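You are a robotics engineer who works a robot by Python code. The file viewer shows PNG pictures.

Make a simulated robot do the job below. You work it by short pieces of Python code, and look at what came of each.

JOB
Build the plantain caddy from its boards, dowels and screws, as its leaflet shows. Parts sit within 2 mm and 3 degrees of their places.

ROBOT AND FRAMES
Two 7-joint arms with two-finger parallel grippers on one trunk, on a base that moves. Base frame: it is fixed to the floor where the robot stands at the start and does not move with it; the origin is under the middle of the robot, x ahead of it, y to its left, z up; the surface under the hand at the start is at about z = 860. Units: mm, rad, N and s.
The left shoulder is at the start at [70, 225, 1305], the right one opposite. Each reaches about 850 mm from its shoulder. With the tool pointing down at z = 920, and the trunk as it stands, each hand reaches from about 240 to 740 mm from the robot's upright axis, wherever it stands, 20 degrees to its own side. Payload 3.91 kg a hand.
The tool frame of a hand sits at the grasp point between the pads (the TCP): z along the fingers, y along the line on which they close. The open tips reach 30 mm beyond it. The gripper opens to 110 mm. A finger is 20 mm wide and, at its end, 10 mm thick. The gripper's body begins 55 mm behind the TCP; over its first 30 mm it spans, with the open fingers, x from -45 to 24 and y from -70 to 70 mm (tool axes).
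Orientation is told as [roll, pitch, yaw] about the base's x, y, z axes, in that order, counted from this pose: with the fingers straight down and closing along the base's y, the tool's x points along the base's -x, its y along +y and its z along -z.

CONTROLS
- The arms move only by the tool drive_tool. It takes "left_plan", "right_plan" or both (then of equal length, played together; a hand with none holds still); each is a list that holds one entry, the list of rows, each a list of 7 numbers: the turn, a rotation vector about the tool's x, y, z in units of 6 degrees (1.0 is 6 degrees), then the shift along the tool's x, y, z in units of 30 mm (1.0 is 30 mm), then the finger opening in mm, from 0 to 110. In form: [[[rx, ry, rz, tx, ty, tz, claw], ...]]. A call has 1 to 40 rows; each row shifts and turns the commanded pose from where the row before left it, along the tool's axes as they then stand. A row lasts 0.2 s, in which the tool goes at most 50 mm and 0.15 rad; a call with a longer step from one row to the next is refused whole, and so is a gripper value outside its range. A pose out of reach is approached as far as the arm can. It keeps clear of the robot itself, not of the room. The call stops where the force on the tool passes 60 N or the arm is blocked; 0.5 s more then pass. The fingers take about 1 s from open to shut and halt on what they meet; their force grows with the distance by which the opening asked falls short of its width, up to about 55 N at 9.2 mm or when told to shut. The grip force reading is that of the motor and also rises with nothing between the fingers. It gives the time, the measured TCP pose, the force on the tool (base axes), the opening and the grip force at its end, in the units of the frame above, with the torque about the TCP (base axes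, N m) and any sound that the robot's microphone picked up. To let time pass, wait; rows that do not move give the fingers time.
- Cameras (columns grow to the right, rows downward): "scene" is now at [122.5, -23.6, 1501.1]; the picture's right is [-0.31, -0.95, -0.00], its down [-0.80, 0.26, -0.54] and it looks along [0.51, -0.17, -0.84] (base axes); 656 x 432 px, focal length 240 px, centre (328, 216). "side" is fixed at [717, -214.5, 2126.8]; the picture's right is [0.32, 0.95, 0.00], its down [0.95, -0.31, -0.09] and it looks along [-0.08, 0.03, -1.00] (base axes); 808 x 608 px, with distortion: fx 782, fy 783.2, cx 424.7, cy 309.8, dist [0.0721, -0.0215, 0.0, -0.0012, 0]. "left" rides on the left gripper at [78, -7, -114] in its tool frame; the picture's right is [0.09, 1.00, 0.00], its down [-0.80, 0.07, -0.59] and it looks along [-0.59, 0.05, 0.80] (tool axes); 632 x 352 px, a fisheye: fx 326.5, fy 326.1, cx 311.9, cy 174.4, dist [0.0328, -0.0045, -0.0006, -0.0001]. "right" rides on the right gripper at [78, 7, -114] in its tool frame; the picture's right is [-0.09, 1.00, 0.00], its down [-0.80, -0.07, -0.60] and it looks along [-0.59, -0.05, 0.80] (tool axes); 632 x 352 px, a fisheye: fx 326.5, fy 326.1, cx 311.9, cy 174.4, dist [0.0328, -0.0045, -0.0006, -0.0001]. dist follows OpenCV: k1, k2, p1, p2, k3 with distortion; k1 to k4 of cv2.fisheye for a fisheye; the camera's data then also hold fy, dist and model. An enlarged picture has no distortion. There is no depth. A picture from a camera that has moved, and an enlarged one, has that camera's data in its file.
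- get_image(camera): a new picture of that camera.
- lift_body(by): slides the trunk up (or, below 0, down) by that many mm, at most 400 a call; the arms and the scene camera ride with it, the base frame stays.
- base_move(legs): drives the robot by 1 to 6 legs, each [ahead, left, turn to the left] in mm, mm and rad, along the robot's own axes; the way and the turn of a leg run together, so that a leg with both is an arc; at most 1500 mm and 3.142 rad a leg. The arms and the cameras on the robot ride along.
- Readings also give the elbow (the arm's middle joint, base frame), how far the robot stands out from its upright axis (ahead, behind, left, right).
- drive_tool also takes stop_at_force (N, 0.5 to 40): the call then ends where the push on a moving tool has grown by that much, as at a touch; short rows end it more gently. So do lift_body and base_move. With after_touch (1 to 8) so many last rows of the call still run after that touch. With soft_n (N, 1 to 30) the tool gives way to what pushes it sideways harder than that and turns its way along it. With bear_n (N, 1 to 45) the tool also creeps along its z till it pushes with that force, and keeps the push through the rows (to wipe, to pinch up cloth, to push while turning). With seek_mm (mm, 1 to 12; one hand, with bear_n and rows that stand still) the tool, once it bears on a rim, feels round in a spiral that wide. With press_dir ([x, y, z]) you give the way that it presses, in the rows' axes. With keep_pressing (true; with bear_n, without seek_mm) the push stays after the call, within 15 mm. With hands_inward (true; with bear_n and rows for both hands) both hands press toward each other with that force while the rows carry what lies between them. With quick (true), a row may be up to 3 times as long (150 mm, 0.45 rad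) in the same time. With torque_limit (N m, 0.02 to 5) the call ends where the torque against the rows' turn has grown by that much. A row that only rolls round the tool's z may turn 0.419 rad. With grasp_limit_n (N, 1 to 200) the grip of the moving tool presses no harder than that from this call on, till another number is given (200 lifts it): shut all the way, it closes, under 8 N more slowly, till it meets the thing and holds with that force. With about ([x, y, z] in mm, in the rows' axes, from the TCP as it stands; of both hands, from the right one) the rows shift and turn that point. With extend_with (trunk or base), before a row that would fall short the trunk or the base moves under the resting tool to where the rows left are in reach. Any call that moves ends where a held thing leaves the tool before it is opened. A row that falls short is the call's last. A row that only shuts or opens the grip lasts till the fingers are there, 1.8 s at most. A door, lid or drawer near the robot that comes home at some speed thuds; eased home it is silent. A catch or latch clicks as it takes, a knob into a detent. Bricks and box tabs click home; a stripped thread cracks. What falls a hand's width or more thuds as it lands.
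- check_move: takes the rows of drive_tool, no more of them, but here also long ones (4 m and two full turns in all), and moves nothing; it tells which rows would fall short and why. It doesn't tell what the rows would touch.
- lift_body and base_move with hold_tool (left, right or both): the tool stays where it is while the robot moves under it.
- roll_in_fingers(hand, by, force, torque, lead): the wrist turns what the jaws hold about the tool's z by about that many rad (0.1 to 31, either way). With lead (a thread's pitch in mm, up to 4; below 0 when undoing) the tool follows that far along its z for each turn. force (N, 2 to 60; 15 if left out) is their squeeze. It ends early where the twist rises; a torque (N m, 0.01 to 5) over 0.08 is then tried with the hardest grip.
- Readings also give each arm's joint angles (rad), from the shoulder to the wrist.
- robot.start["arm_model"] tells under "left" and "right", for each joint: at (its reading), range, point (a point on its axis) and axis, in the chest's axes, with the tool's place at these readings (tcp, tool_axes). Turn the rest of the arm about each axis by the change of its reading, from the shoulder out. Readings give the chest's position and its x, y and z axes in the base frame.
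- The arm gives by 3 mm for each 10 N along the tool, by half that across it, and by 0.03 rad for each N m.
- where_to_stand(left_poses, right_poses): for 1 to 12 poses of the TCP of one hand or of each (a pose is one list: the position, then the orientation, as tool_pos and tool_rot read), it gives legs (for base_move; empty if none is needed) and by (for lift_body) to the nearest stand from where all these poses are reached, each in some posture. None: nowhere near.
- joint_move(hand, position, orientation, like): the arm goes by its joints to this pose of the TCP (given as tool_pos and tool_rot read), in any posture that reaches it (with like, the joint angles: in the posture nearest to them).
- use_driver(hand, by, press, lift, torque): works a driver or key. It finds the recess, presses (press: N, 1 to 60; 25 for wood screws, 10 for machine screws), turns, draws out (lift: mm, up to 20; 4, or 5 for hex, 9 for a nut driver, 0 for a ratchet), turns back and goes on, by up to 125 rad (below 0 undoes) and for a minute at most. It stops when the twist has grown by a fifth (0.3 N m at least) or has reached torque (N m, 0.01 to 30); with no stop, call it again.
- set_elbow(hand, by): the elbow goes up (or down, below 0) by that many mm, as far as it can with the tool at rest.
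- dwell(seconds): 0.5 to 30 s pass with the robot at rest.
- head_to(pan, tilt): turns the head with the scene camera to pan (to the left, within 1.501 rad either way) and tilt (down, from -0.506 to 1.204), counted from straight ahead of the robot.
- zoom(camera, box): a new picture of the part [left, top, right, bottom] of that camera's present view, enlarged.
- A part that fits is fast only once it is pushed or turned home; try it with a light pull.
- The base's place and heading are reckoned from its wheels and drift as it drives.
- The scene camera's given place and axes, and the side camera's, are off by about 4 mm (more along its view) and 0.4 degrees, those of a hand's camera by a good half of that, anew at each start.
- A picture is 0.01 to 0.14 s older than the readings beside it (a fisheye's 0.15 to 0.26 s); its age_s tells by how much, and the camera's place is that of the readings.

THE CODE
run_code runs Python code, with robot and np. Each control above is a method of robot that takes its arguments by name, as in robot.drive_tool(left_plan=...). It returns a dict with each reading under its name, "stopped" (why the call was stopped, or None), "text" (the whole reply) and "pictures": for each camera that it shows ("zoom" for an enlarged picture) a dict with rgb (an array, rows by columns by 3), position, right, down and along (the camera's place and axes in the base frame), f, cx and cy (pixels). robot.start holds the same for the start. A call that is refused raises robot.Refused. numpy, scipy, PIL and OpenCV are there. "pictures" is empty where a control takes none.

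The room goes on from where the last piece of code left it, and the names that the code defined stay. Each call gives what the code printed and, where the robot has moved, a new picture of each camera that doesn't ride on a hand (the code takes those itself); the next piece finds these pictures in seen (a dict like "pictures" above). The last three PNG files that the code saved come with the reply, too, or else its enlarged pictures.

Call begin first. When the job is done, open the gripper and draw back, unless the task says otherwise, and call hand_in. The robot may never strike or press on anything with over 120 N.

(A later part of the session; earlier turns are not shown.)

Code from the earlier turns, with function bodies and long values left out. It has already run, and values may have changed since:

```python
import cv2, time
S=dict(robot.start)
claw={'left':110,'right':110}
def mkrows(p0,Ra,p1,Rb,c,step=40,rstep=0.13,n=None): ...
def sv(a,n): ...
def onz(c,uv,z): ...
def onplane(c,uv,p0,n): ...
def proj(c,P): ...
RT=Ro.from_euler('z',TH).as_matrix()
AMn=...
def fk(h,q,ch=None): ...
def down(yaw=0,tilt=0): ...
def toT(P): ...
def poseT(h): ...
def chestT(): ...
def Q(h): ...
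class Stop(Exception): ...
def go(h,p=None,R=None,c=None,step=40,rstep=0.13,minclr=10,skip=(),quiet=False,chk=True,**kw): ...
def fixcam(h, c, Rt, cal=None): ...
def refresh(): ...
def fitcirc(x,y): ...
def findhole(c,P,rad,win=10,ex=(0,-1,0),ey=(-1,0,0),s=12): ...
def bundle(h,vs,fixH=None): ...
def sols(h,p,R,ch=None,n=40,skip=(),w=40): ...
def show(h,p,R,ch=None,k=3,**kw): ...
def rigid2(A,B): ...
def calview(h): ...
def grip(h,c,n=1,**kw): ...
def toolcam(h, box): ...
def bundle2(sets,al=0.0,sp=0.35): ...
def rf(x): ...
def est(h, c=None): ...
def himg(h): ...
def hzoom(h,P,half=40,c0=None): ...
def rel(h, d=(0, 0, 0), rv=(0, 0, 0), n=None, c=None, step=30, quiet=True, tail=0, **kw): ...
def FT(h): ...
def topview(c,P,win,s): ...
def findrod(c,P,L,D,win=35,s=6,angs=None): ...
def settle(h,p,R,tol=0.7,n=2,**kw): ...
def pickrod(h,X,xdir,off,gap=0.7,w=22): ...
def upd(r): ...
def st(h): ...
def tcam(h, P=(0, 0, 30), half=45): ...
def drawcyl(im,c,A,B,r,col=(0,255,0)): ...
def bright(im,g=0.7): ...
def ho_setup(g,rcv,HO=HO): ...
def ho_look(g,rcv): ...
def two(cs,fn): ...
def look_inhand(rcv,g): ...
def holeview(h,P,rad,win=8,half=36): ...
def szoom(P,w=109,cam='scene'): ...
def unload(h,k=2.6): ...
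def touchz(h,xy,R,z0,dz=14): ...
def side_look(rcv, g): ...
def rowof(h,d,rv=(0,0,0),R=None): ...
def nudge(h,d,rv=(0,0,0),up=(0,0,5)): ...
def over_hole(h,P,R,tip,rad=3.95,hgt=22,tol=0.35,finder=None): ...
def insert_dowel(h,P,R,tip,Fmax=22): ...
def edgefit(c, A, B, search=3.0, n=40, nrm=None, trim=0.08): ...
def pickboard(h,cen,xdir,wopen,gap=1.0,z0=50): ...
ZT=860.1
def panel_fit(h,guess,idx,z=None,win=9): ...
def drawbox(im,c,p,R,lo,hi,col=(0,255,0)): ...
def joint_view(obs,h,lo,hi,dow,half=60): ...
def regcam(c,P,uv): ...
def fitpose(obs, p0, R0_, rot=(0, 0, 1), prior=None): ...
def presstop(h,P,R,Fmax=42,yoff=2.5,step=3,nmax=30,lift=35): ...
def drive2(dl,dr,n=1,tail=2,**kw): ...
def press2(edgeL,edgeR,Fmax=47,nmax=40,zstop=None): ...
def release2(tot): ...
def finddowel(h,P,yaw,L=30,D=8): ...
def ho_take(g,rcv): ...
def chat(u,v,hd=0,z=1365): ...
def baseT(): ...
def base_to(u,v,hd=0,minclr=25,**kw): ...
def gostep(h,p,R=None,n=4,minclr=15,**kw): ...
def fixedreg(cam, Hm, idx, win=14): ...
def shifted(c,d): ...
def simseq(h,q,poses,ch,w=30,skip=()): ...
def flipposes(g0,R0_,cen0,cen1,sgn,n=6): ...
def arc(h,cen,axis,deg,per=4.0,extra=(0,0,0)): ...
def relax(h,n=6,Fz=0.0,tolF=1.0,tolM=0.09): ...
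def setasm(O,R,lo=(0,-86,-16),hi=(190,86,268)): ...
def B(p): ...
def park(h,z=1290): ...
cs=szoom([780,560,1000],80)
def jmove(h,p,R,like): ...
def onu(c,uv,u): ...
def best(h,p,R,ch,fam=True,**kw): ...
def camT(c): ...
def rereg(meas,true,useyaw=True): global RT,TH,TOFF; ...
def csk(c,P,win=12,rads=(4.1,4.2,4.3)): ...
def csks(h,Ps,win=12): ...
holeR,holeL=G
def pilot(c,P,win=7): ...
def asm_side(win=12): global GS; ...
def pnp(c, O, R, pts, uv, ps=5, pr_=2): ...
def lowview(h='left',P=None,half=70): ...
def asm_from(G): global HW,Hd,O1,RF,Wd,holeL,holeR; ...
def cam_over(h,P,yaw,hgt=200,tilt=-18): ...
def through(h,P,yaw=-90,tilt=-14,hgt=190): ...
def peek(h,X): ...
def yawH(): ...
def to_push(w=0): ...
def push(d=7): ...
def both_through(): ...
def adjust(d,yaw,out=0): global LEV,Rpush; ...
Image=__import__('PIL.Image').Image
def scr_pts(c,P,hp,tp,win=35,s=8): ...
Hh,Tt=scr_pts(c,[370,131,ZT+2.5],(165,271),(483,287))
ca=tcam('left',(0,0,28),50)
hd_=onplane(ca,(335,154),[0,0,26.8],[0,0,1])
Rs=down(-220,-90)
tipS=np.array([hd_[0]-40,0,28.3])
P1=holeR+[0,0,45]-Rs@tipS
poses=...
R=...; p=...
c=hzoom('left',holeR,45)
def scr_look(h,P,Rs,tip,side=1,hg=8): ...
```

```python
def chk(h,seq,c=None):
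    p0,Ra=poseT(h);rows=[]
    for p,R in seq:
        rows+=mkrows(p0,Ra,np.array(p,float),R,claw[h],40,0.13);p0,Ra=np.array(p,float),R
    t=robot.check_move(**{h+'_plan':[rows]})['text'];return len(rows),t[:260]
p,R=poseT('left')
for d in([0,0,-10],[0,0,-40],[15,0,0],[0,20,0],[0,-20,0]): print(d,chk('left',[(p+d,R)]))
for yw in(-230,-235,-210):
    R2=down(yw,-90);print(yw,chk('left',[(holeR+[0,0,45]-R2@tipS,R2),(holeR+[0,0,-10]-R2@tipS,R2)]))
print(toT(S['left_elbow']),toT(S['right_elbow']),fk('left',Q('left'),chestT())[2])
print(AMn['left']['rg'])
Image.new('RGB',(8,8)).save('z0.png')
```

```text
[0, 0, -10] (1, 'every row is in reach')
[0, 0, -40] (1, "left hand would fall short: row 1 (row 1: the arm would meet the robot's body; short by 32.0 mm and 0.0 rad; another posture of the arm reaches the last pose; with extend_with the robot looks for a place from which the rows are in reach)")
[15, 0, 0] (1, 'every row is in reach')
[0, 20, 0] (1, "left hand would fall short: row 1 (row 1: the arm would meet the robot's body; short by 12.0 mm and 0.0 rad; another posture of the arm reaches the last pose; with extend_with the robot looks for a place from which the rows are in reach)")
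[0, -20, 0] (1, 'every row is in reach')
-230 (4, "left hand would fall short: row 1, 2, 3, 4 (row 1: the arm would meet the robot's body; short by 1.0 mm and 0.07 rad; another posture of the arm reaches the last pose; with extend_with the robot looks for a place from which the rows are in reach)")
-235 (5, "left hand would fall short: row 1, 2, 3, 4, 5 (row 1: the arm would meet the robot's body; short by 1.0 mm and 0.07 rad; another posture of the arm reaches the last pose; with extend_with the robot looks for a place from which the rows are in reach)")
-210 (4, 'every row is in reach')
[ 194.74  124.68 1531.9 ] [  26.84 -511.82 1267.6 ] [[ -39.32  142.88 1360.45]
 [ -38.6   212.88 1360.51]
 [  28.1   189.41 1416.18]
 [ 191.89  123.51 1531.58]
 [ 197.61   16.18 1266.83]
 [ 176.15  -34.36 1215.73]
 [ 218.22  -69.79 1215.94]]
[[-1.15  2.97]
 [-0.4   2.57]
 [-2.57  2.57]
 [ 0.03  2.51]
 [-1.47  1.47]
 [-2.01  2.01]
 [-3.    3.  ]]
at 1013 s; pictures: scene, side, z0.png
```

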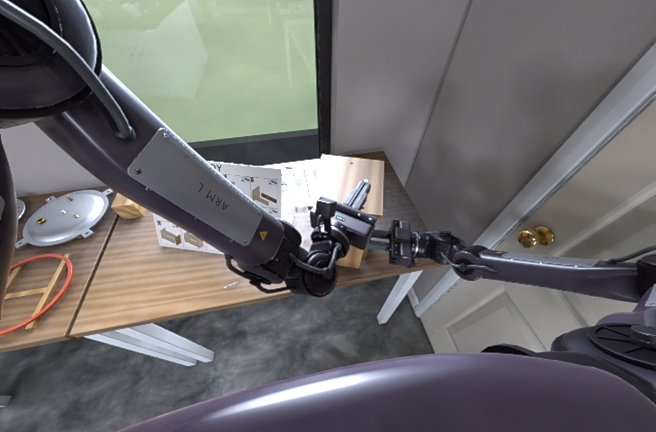

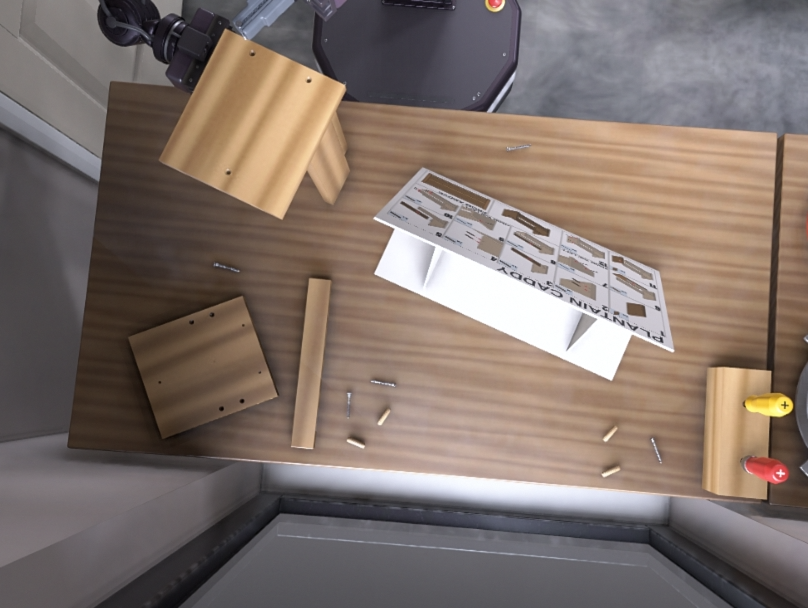

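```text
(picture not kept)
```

```python
r=upd(robot.set_elbow(hand='left',by=-150));print(st('left'),toT(S['left_elbow']))
p,R=poseT('left')
for d in([0,0,-60],[20,26,-40],[30,75,-60]): print(d,chk('left',[(p+d,R)]))
Image.new('RGB',(8,8)).save('z0.png')
```

```text
>> left hand out of reach, approached as far as the arm can: row 1
l p=[ 326.3 -159.2 1215.3] z=[ 0.77 -0.64 -0.  ] x=[0. 0. 1.] F=[ 0.1 -0.3  0. ] M=[0.   0.   0.02] w=2.7 g=55.4 q=[ 2.24 -0.25 -2.55  2.11  0.62 -1.35 -0.93] clr=(63, 'asm', 'fing') [ 198.62  125.75 1525.5 ]
[0, 0, -60] (2, "left hand would fall short: row 1, 2 (row 1: the arm would meet the robot's body; short by 22.0 mm and 0.0 rad; another posture of the arm reaches the last pose; with extend_with the robot looks for a place from which the rows are in reach)")
[20, 26, -40] (2, "left hand would fall short: row 1, 2 (row 1: the arm would meet the robot's body; short by 20.0 mm and 0.0 rad; another posture of the arm reaches the last pose; with extend_with the robot looks for a place from which the rows are in reach)")
[30, 75, -60] (3, "left hand would fall short: row 1, 2, 3 (row 1: the arm would meet the robot's body; short by 28.0 mm and 0.0 rad; another posture of the arm reaches the last pose; with extend_with the robot looks for a place from which the rows are in reach)")
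at 1014 s; pictures: scene, side, z0.png
```

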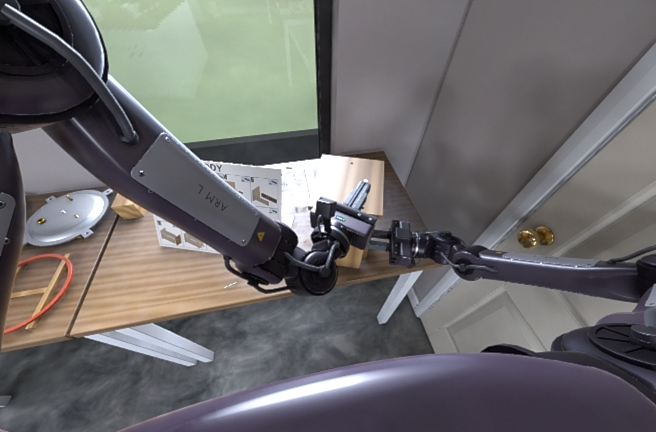

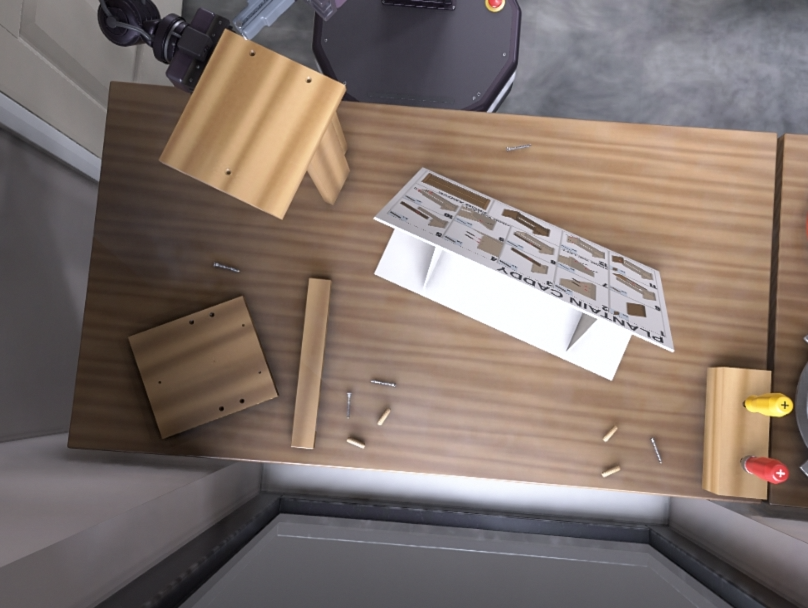

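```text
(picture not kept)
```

```python
np.set_printoptions(linewidth=200)
for Pp in(holeR,holeL):
    s=show('left',Pp+[0,0,-10]-Rs@tipS,Rs,k=8,skip=('asm',))
s=show('left',[300,-100,1260],Rs,k=8,skip=('asm',))
Image.new('RGB',(8,8)).save('z0.png')
```

```text
left [ 324.49 -160.43 1158.4 ] z [ 0.77 -0.64 -0.  ] x [ 0. -0.  1.]
     0.46 [ 1.01  0.33 -1.93  1.95  1.01 -0.66 -2.51] (219, 'leaf', 'body') elb [ 204.  290. 1201.]
     0.16 [-0.37 -0.24 -0.63  2.02 -0.13 -0.32  2.78] (219, 'leaf', 'body') elb [-130.  132. 1086.]
left [ 352.5   -85.49 1158.4 ] z [ 0.77 -0.64 -0.  ] x [ 0. -0.  1.]
     0.44 [ 0.98  0.62 -1.83  2.07  0.84 -0.51 -2.42] (164, 'leaf', 'fing') elb [ 172.  371. 1214.]
     0.42 [ 0.63  0.63 -1.46  2.09  0.63 -0.42 -2.57] (164, 'leaf', 'fing') elb [ 115.  373. 1158.]
     0.08 [-0.38 -0.26 -0.34  2.1  -0.45 -0.37  2.92] (164, 'leaf', 'fing') elb [-127.  130. 1086.]
left [300, -100, 1260] z [ 0.77 -0.64 -0.  ] x [ 0. -0.  1.]
     0.18 [ 1.28  0.53 -1.95  2.34  1.02 -0.87 -2.5 ] (254, 'leaf', 'fing') elb [ 218.  347. 1277.]
     0.16 [ 0.88  0.57 -1.6   2.35  0.81 -0.78 -2.69] (254, 'leaf', 'fing') elb [ 166.  357. 1193.]
     0.16 [ 2.51 -0.23 -2.27  2.35 -0.75 -1.36  0.4 ] (254, 'leaf', 'fing') elb [ 140.  129. 1587.]
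     0.14 [-0.41 -0.22 -0.66  2.37 -0.14 -0.63  2.81] (254, 'leaf', 'fing') elb [-140.  138. 1088.]
at 1014 s; pictures: z0.png
```

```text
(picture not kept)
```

```python
print(chk('left',[([345,-140,1290],Rs)]))
go('left',[345,-140,1290],Rs)
jmove('left',[360,-100,1290],Rs,[1.1,0.45,-1.9,2.1,1.0,-0.8,-2.5])
X,c=scr_look('left',holeR,Rs,tipS,side=-1)
cs=szoom(est('left')[0]+Rs@tipS,50);p,R=est('left')
sv(drawcyl(bright(cs['rgb']),cs,p+R@(tipS+[40,0,-1.5]),p+R@tipS,2),'z2.png');print(st('left'))
```

```text
(2, 'every row is in reach')
l p=[ 343.7 -137.5 1290.2] z=[ 0.76 -0.65 -0.  ] x=[0. 0. 1.] F=[-0.1  0.4  0.3] M=[-0.01 -0.    0.01] w=2.7 g=55.0 q=[ 2.27  0.13 -2.37  2.21  0.4  -1.15 -1.01] clr=(120, 'asm', 'blk')
code115:3: UserWarning: Gimbal lock detected. Setting third angle to zero since it is not possible to uniquely determine all angles.
  jmove('left',[360,-100,1290],Rs,[1.1,0.45,-1.9,2.1,1.0,-0.8,-2.5])
l p=[ 360.  -101.1 1289.3] z=[ 0.77 -0.64 -0.  ] x=[ 0. -0.  1.] F=[ 0.7  0.4 -0.7] M=[-0.02 -0.02 -0.01] w=2.5 g=55.1 q=[ 1.32  0.65 -1.7   2.26  0.49 -0.85 -2.09] clr=(119, 'asm', 'blk')
hole [ 346.84 -181.21 1144.1 ] 4.1 2.6353328227996826 was [ 346.17 -178.62 1144.1 ]
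l p=[ 341.9 -140.6 1176.1] z=[ 0.77 -0.64  0.  ] x=[-0. -0.  1.] F=[-0.3  0.3 -1. ] M=[-0.01  0.01  0.  ] w=2.5 g=54.7 q=[ 1.1   0.41 -1.93  2.02  0.96 -0.69 -2.44] clr=(23, 'asm', 'fing')
at 1021 s; pictures: scene, side, z1.png, z2.png
```

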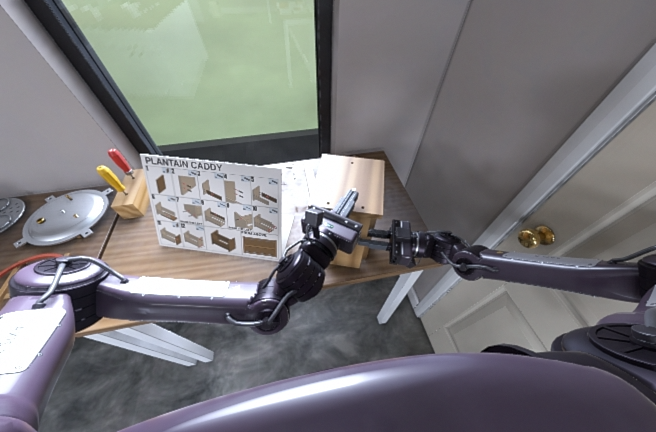

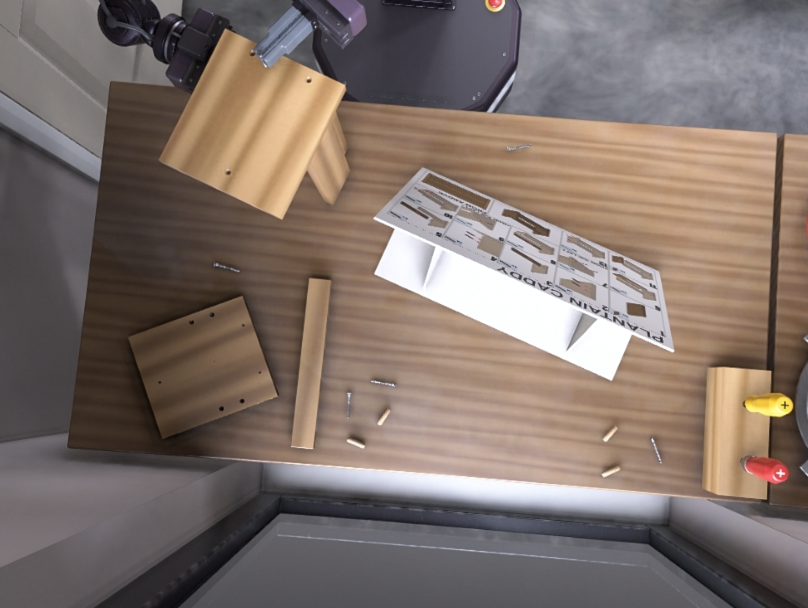

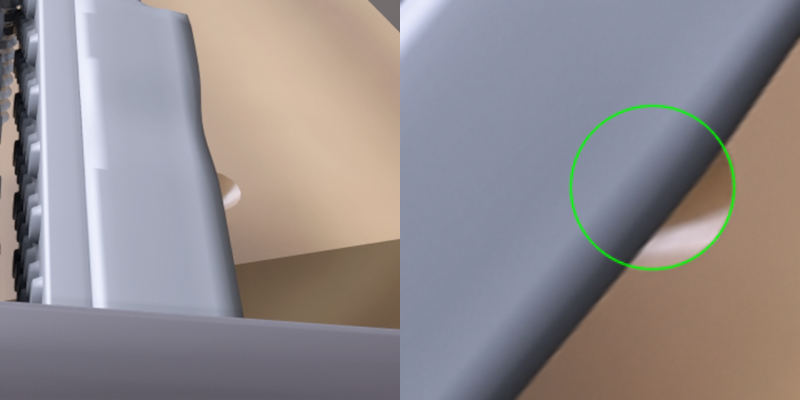

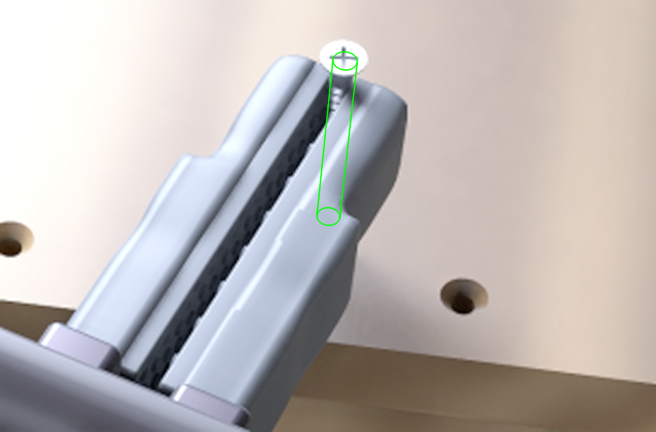

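```python
rel('left',-Rs[:,1]*14-Rs[:,2]*8,tail=2)
c=hzoom('left',holeR,25);X,r,sc,im=csk(c,holeR,10);print('hole',X,r,sc,'was',holeR)
sv(np.hstack([cv2.resize(bright(c['rgb']),(400,400)),cv2.resize(im,(400,400))]),'z1.png')
X2,r,sc,im=csk(hzoom('left',holeL,25),holeL,10);print(X2,r,sc,holeL);sv(im,'z2.png')
```

```text
hole [ 346.59 -181.12 1144.1 ] 4.2 4.4137678146362305 was [ 346.17 -178.62 1144.1 ]
[ 375.76 -105.6  1144.1 ] 4.2 4.510748386383057 [ 374.18 -103.69 1144.1 ]
at 1022 s; pictures: scene, side, z1.png, z2.png
```

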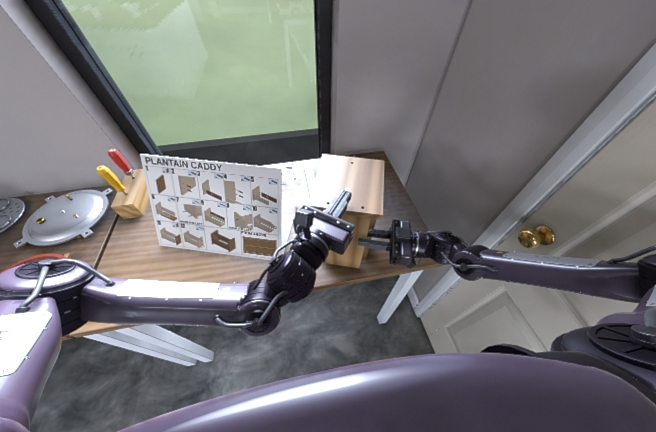

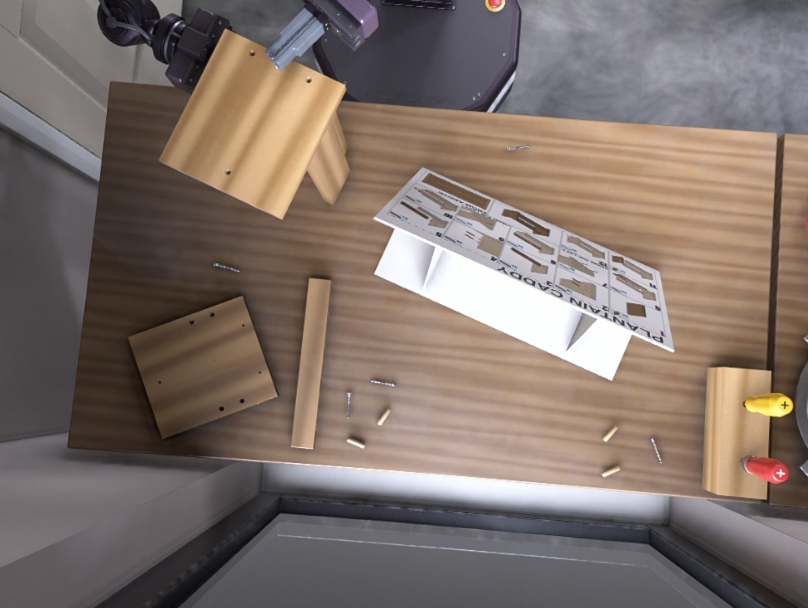

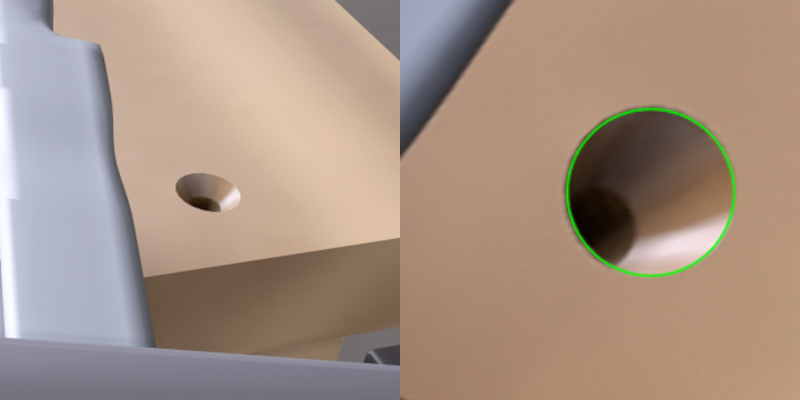

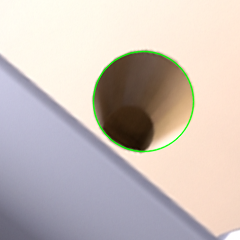

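```python
cp=c['position'];k=80/np.linalg.norm(X-X2);XR=cp+(X-cp)*k;XL=cp+(X2-cp)*k;print(XR,XL)
def scr_in(h,X,Rs,tip,dep=11):
    pe,Re=est(h);d=X+[0,0,5]-(pe+Re@tip);rel(h,[d[0],d[1],0],n=4,tail=2)
    for i in range(2):
        pe,Re=est(h);d=X+[0,0,3]-(pe+Re@tip)
        if np.hypot(*d[:2])<0.45: break
        nudge(h,[d[0],d[1],0],up=(0,0,4))
    print('err',d)
    rel(h,[0,0,d[2]],n=2,tail=2)
    r=rel(h,[0,0,-3-dep],n=14,stop_at_force=2.5);rel(h,tail=2);pe,Re=est(h);print('depth',X-(pe+Re@tip),FT(h),r['stopped'])
scr_in('left',XR,Rs,tipS)
cs=szoom(XR,50);sv(bright(cs['rgb']),'z1.png');print(asm_side())
```

```text
[ 345.52 -179.51 1145.42] [ 374.35 -104.88 1145.42]
err [-0.   -0.55 -3.24]
depth [ 0.38 -0.12  4.56] [0.3  0.04 0.17] stopped in row 10 (left hand): the force on the tool changed by as much as was asked; the commanded pose now lies on the row's line, as far along as the tool got
(array([ 347.62, -132.41]), np.float64(-21.26))
at 1030 s; pictures: scene, side, z1.png
```

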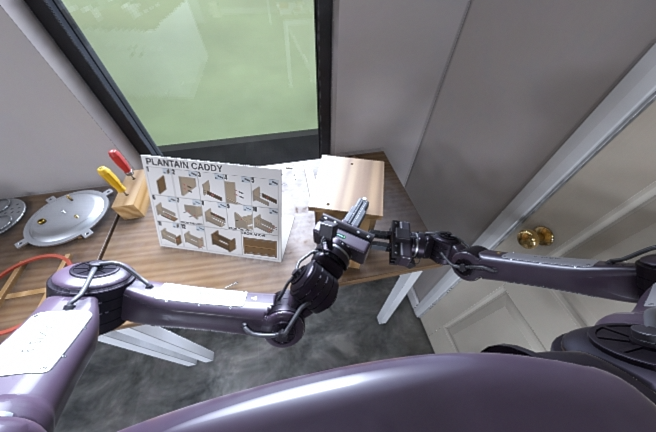

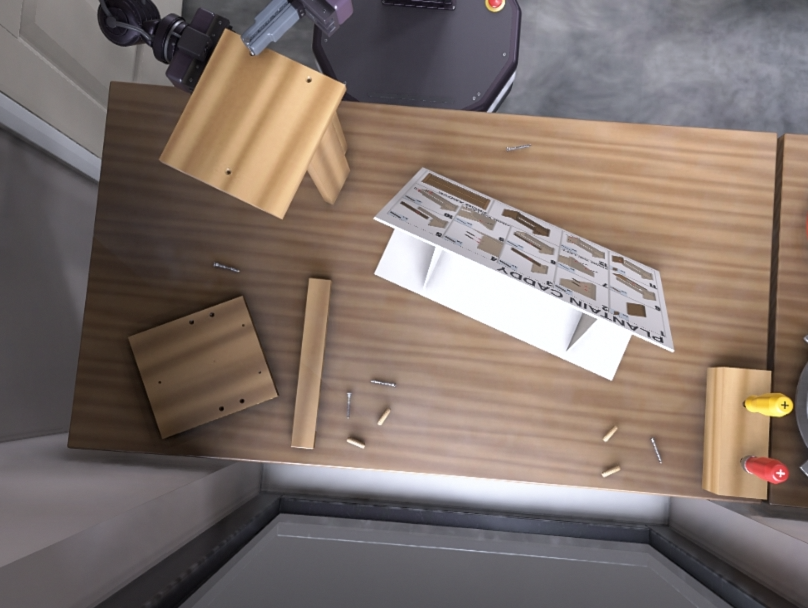

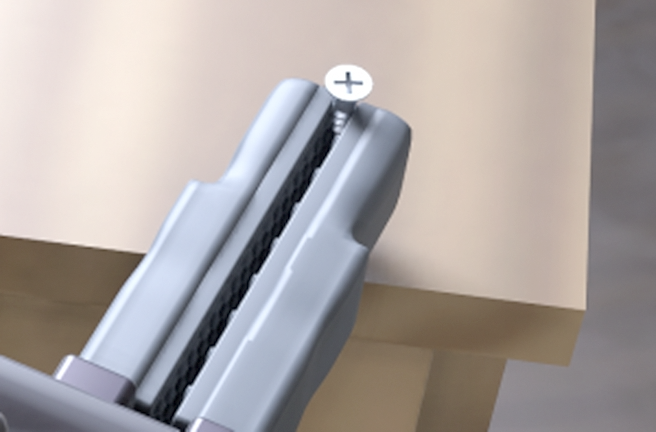

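```python
for i in range(7):
    rel('left',[0,0,-1.2],n=1,tail=3);pe,Re=est('left');F=FT('left');print(XR-(pe+Re@tipS),F,np.array(S['left_moment'])@RT)
    if F[2]>5: break
print(asm_side());Image.new('RGB',(8,8)).save('z0.png')
```

```text
[ 1.06 -0.4   4.43] [ 0.57 -0.56  1.07] [-0.03 -0.03  0.02]
[0.92 0.48 7.41] [ 0.76 -0.01  0.52] [-0.04 -0.01  0.04]
[ 0.6  -0.32  8.2 ] [ 1.02 -0.52  0.59] [-0.06 -0.   -0.01]
[ 0.13  0.08 10.03] [ 0.06 -0.27 -0.38] [-0.01  0.02  0.  ]
[0.8  0.45 9.78] [-0.52 -0.42  0.25] [-0.03  0.04 -0.03]
[ 0.21  0.05 12.53] [-0.24 -0.09  0.08] [-0.02 -0.04  0.  ]
[ 0.39  0.08 13.08] [ 0.01 -0.79  0.1 ] [-0.01 -0.05  0.01]
(array([ 347.22, -132.2 ]), np.float64(-21.24))
at 1036 s; pictures: scene, side, z0.png
```

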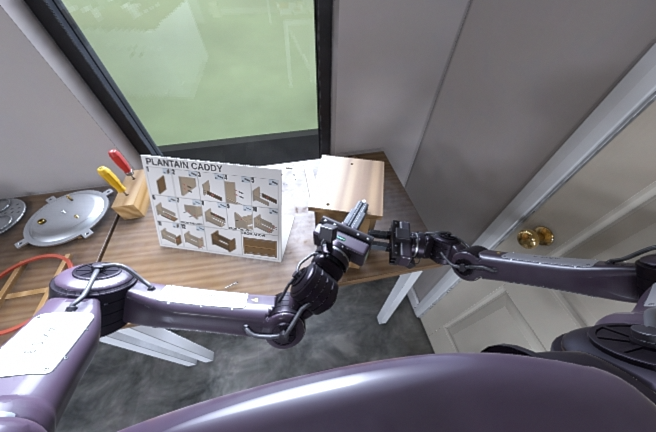

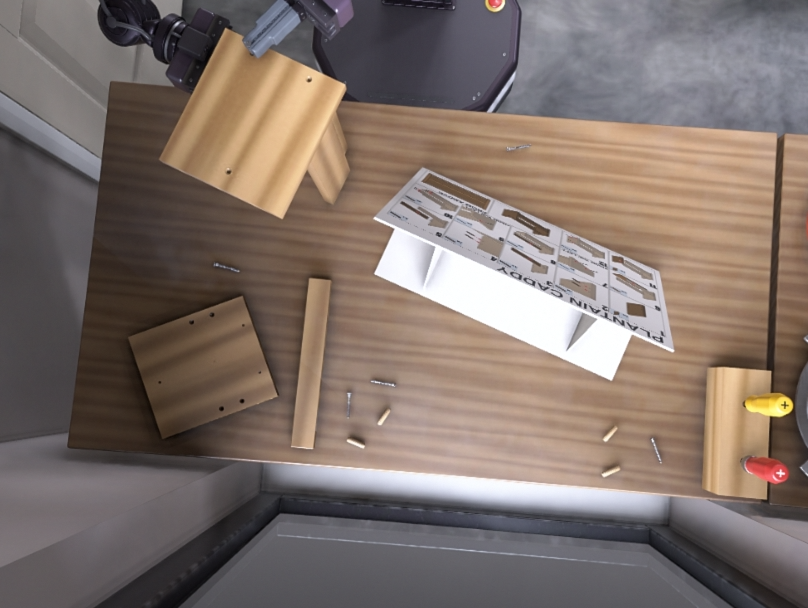

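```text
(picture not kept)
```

```python
grip('left',16,3);rel('left',-Rs[:,2]*30,n=4,tail=2)
c=hzoom('left',XR+[0,0,12],40);p,R=c['tool']
im=drawcyl(bright(c['rgb']),c,XR-[0,0,0],XR+[0,0,24],2);sv(np.hstack([bright(c['rgb']),im]),'z1.png')
cs=szoom(XR+[0,0,10],50);sv(bright(cs['rgb']),'z2.png');print(asm_side())
```

```text
(array([ 347.21, -132.2 ]), np.float64(-21.27))
at 1039 s; pictures: scene, side, z1.png, z2.png
```

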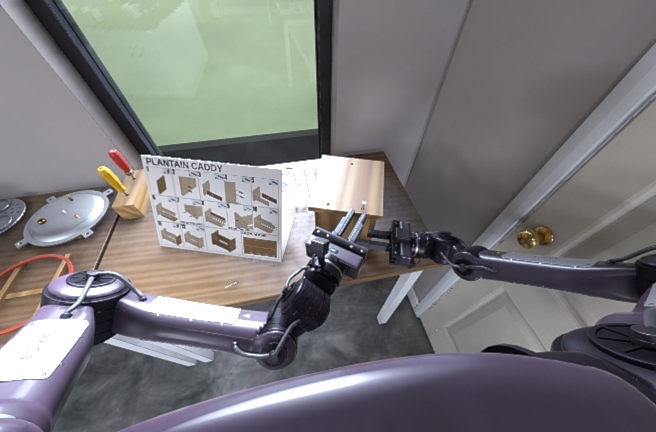

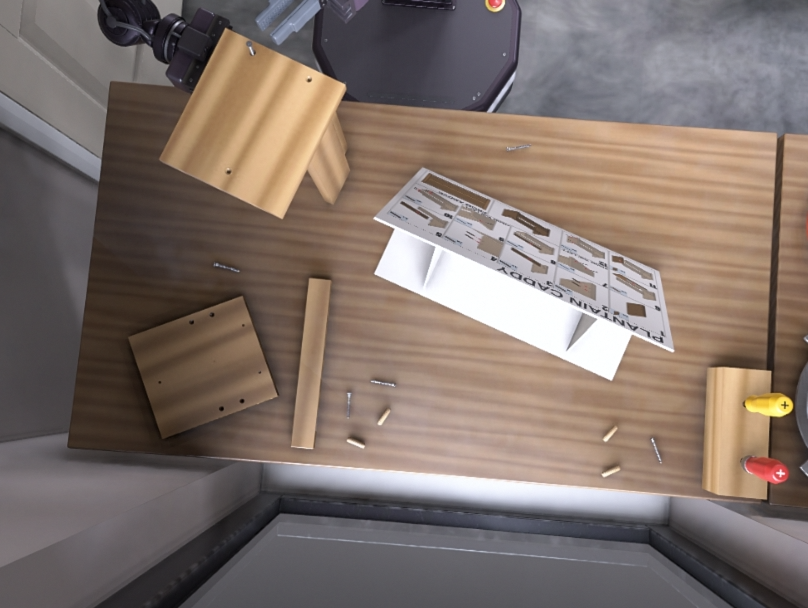

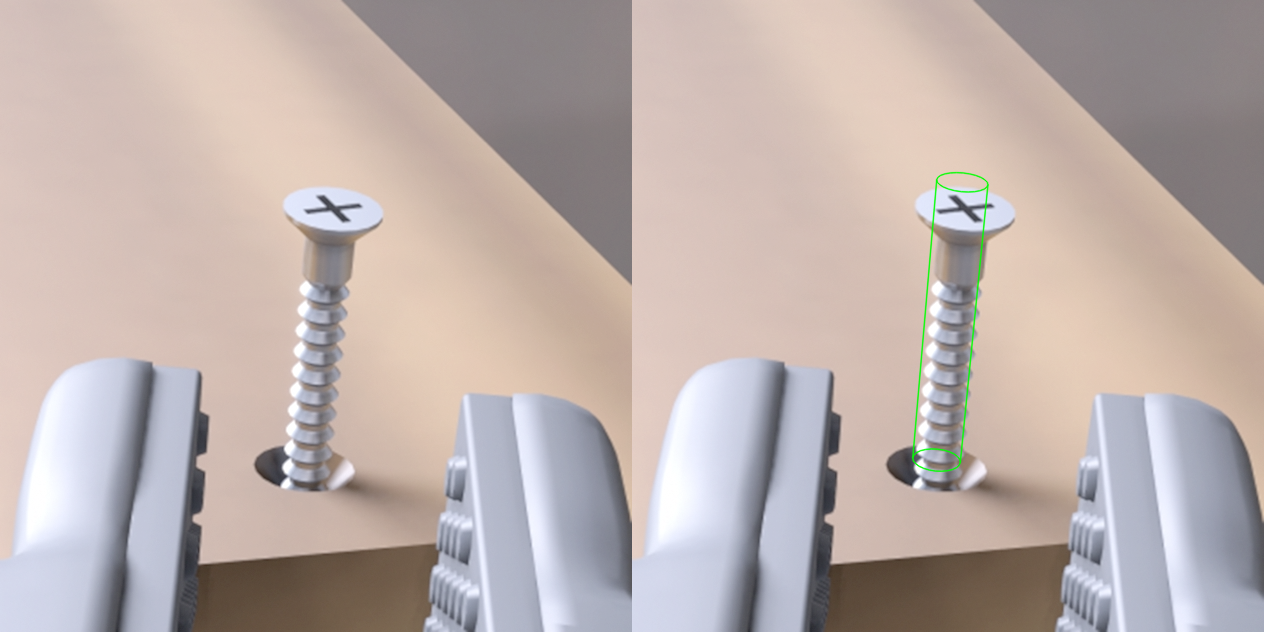

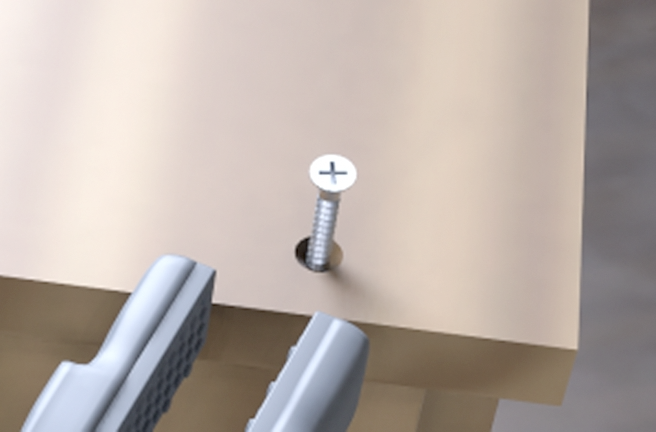

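```python
rel('left',[-15,12,25],n=3)
poses=[([300,-20,1200],down(-230,-75)),([330,130,1100],down(-254,-35)),([357,195,960],down(-254,0))]
print(simseq('left',Q('left'),poses,chestT(),w=22));print(chk('left',poses))
Image.new('RGB',(8,8)).save('z0.png')
```

```text
(array([ 1.5 ,  0.74, -1.93,  1.66, -1.17, -0.09, -1.95]), np.float64(0.0), (54, 'asm', 'fing'), np.float64(0.06))
(15, 'every row is in reach')
at 1040 s; pictures: scene, side, z0.png
```

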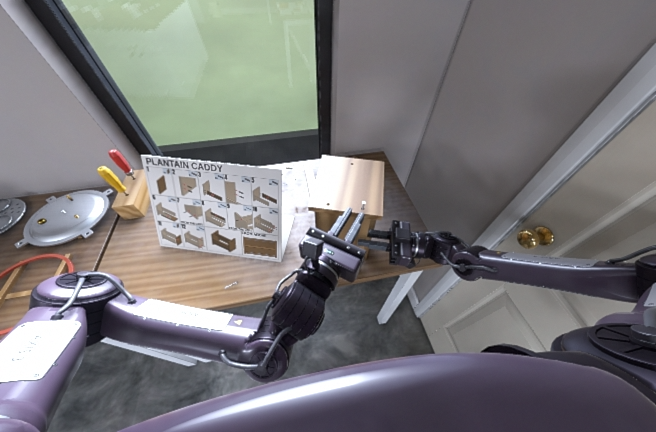

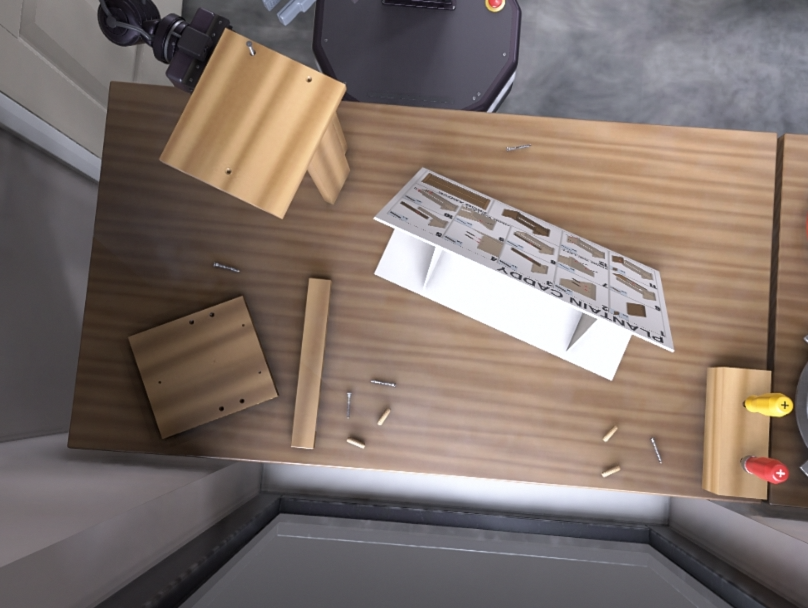

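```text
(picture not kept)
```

```python
for p,R in poses: go('left',p,R,c=22,quiet=True)
print(st('left'))
def scr_view(h,P):
    c=hzoom(h,P,45);im=topview(c,P,35,8)[0].copy()
    for k in range(0,561,80):
        cv2.line(im,(k,0),(k,6),(0,255,0));cv2.line(im,(0,k),(6,k),(0,255,0))
    sv(im,'z1.png');return c
P5=[355,204,ZT+2.5];c=scr_view('left',P5)
```

```text
l p=[356.4 193.3 960.1] z=[ 0. -0. -1.] x=[ 0.27 -0.96  0.  ] F=[-0.5 -0.1  0. ] M=[-0.01  0.03  0.  ] w=22.3 g=0.1 q=[ 1.66  0.69 -2.17  1.71 -1.01 -0.01 -1.86] clr=(93, 'leaf', 'fing')
at 1045 s; pictures: scene, side, z1.png
```

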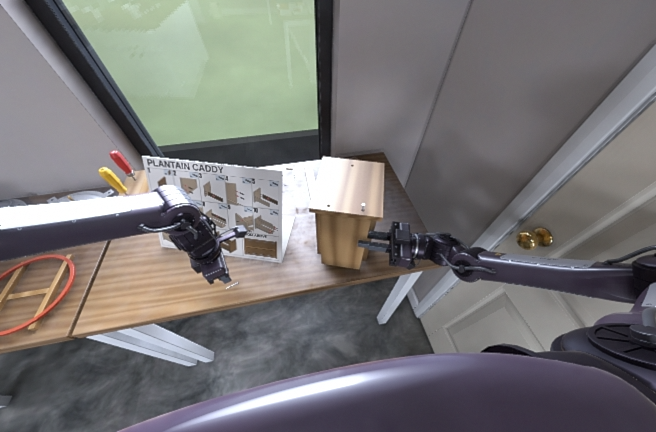

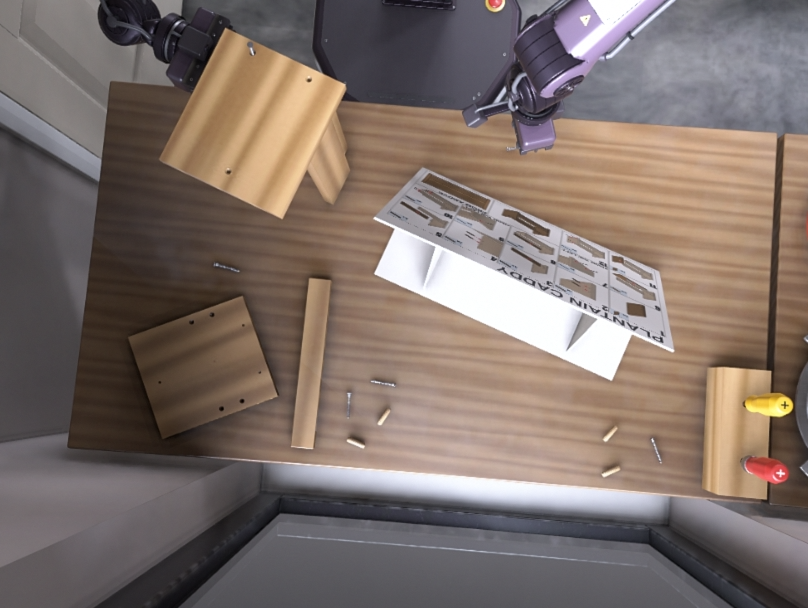

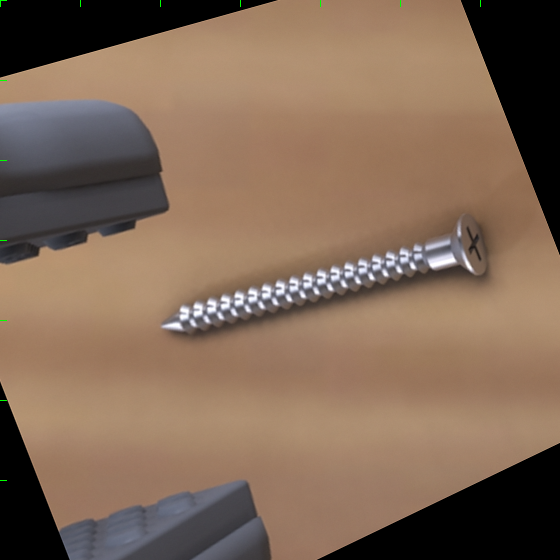

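```python
Hh,Tt=scr_pts(c,P5,(474,245),(161,327))
pickrod('left',Hh,Hh-Tt,-13.5,gap=0.5,w=20)
ca=tcam('left',(0,0,28),50)
sv(bright(ca['rgb']),'z1.png')
P1=XL+[0,0,45]-Rs@tipS
poses=[([330,130,1100],down(-254,-35)),([300,20,1210],down(-230,-75)),(P1-Rs[:,1]*40,Rs)]
print(chk('left',poses+[(XL+[0,0,-12]-Rs@tipS,Rs)]))
```

```text
head [359.51 179.41 863.8 ] tip [349.01 219.2  861.9 ] len 41.18897974774575
touch [357.64 192.75 890.08] True
grip 2.3 55.4 [ 0.33 -0.14  0.22]
l p=[357.  192.8 930.6] z=[-0. -0. -1.] x=[ 0.25 -0.97  0.  ] F=[-0.4  1.  -0.2] M=[-0.04 -0.02 -0.02] w=2.3 g=55.1 q=[ 1.54  0.67 -2.13  1.63 -0.99 -0.05 -1.93] clr=(78, 'leaf', 'fing')
(17, 'every row is in reach')
at 1053 s; pictures: scene, side, z1.png
```

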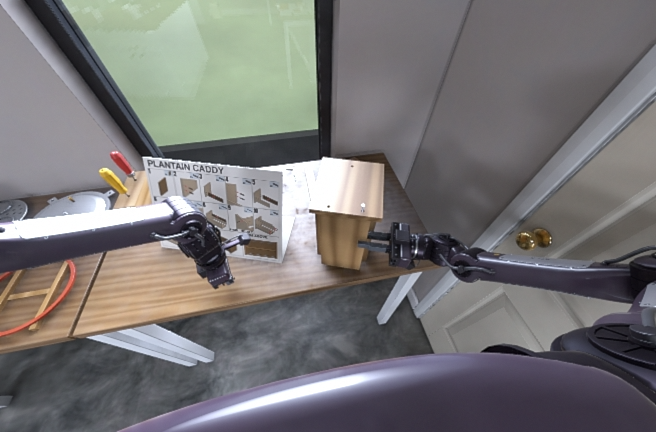

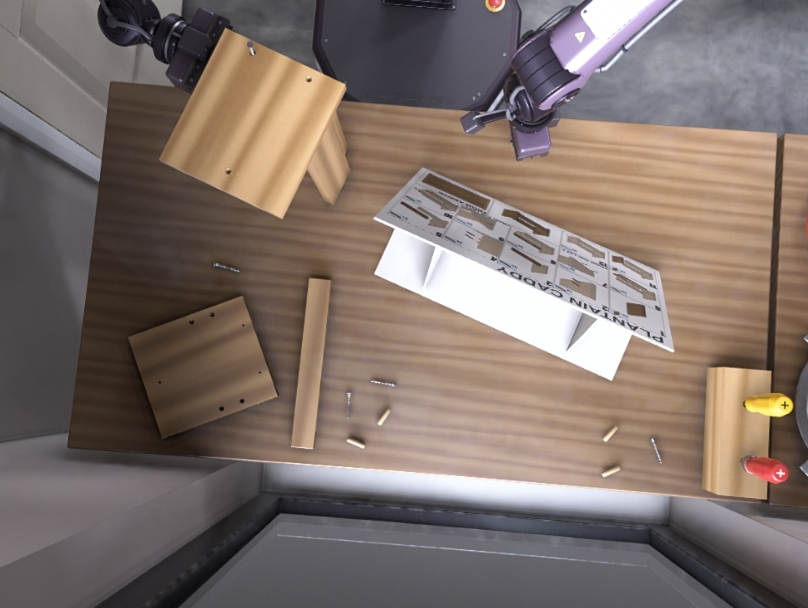

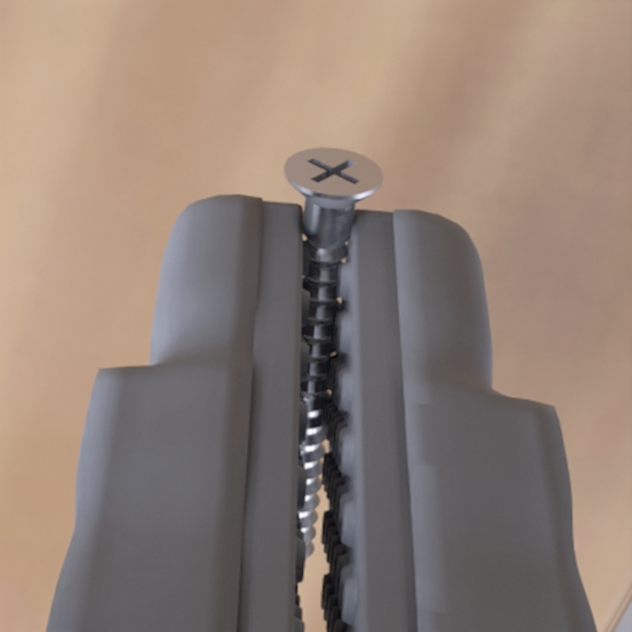

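```python
hd_=onplane(ca,(334,171),[0,0,26.8],[0,0,1]);print(hd_);tipS=np.array([hd_[0]-40,0,28.3])
for p,R in poses: go('left',p,R,quiet=True)
print(st('left'))
X,c=scr_look('left',XL,Rs,tipS,side=-1.55,hg=7)
```

```text
[14.29  0.05 26.8 ]
l p=[ 380.8  -58.2 1215.4] z=[ 0.76 -0.65 -0.  ] x=[0. 0. 1.] F=[0.5 0.5 0.3] M=[-0.    0.01  0.01] w=2.3 g=54.8 q=[ 1.23  0.75 -1.89  2.16  0.71 -0.58 -2.2 ] clr=(63, 'asm', 'fing')
hole [ 373.26 -103.8  1145.42] 4.1 4.296539306640625 was [ 374.35 -104.88 1145.42]
at 1061 s; pictures: scene, side, z1.png
```

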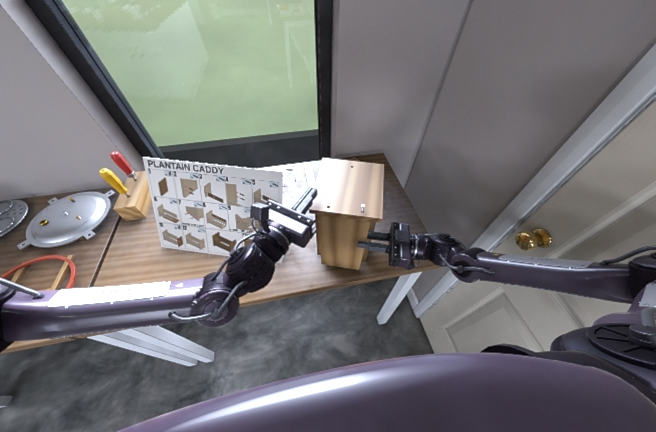

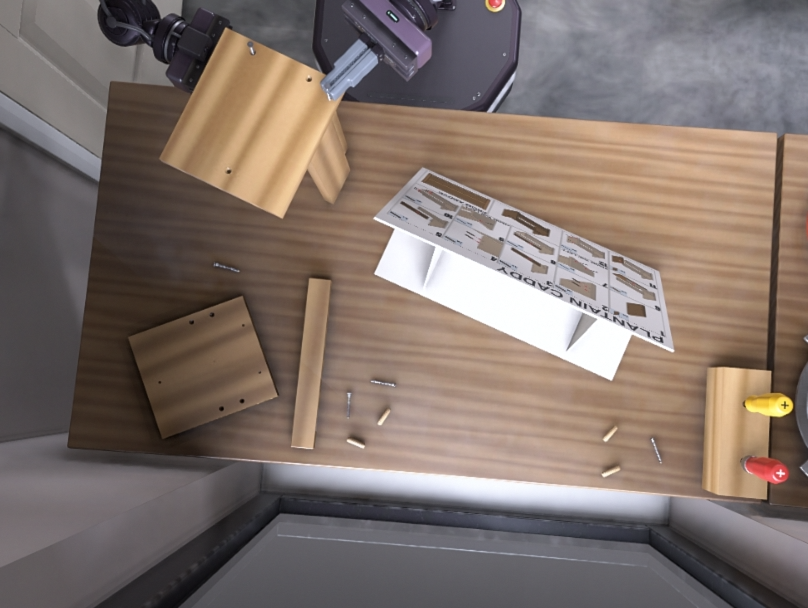

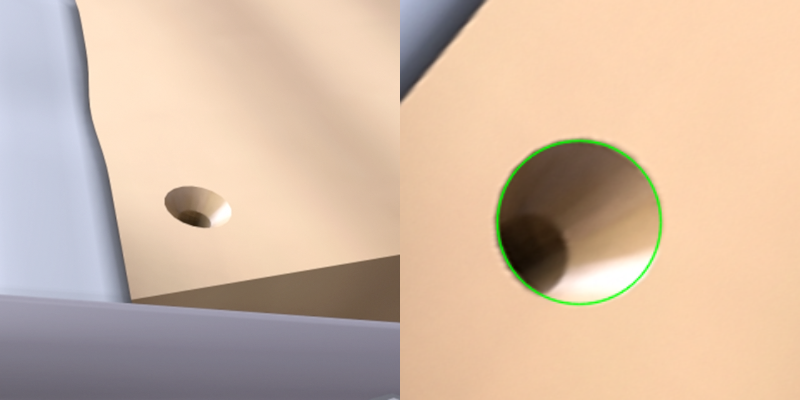

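```python
def scr_in(h,X,Rs,tip,dep=12):
    pe,Re=est(h);d=X+[0,0,5]-(pe+Re@tip);rel(h,[d[0],d[1],0],n=4,tail=2)
    for i in range(2):
        pe,Re=est(h);d=X+[0,0,3]-(pe+Re@tip)
        if np.hypot(*d[:2])<0.6: break
        nudge(h,[d[0]*.8,d[1]*.8,0],up=(0,0,4))
    print('err',d)
    rel(h,[0,0,d[2]],n=2,tail=2)
    for i in range(14):
        rel(h,[0,0,-1.5],n=1,tail=3);pe,Re=est(h);F=FT(h);e=X-(pe+Re@tip);print(e,F)
        if F[2]>4.5 or e[2]>dep: break
    return e[2]
XL=np.array([373.7,-104.3,1145.0])
dep=scr_in('left',XL,Rs,tipS);print(asm_side());Image.new('RGB',(8,8)).save('z0.png')
```

```text
err [ 0.01  0.98 -4.14]
[-0.31 -0.56 -2.24] [ 0.12  0.13 -0.42]
[ 0.29 -1.23 -0.54] [-0.24 -0.04  0.19]
[ 0.74 -0.38  0.66] [ 0.19 -0.39 -0.14]
[-0.07  0.91  3.16] [-0.02  0.15 -0.29]
[ 0.36 -0.13  3.11] [ 0.01 -0.08  0.  ]
[0.71 0.09 4.73] [-0.88 -0.4   1.53]
[-0.03 -0.1   7.2 ] [-0.96 -0.6   0.88]
[0.62 0.38 8.97] [-1.04 -0.62  0.5 ]
[ 0.39 -0.33  9.92] [-0.46 -0.49  1.05]
[ 0.45  0.06 10.28] [-0.83 -0.56  1.24]
[ 0.25  0.35 12.96] [-1.37 -1.21  1.23]
(array([ 346.97, -132.08]), np.float64(-21.3))
at 1076 s; pictures: scene, side, z0.png
```

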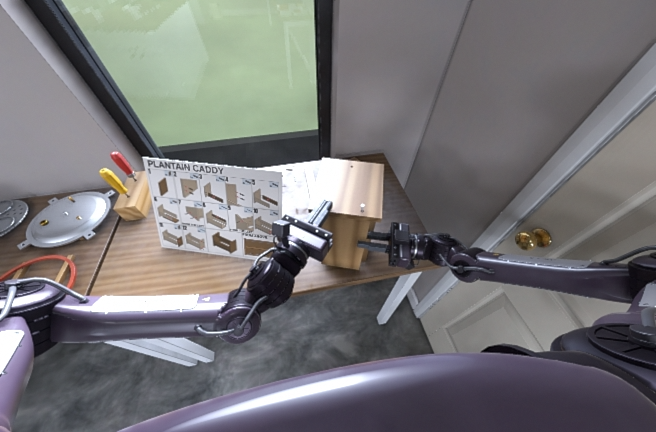

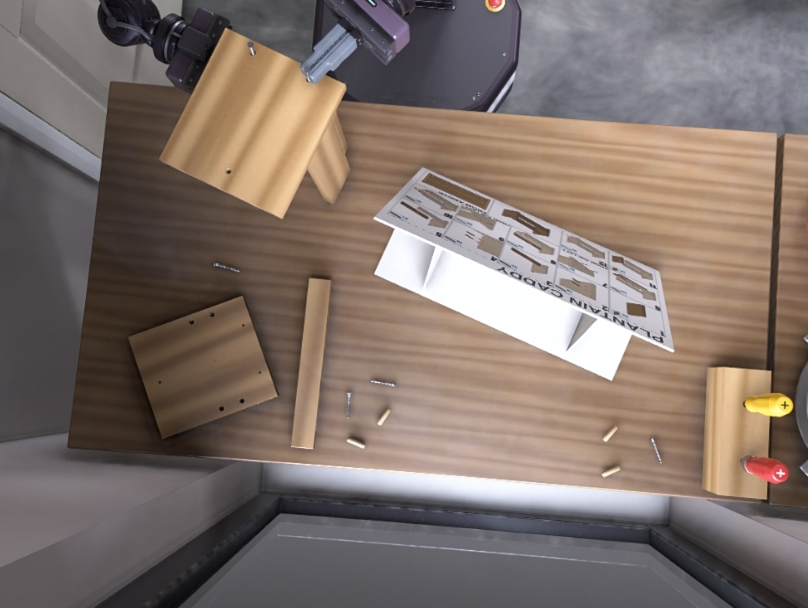

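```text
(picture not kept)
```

```python
grip('left',16,3);rel('left',-Rs[:,2]*30,n=4,tail=2)
c=hzoom('left',XL+[0,0,12],40)
im=drawcyl(bright(c['rgb']),c,XL,XL+[0,0,22.5],2);sv(im,'z1.png')
cs=szoom((XL+XR)/2+[0,0,0],70);sv(bright(cs['rgb']),'z2.png');print(asm_side())
print(st('right'))
```

```text
(array([ 346.57, -132.02]), np.float64(-21.28))
r p=[ 332.7 -209.4 1026.6] z=[ 0.36  0.93 -0.01] x=[ 0.   -0.01 -1.  ] F=[ 0.1 -0.2  0.5] M=[-0.01  0.03  0.01] w=19.4 g=0.0 q=[ 0.64  1.21 -1.54  1.63  0.41  0.87  1.02] clr=(-42, 'asm', 'fing')
at 1078 s; pictures: scene, side, z1.png, z2.png
```

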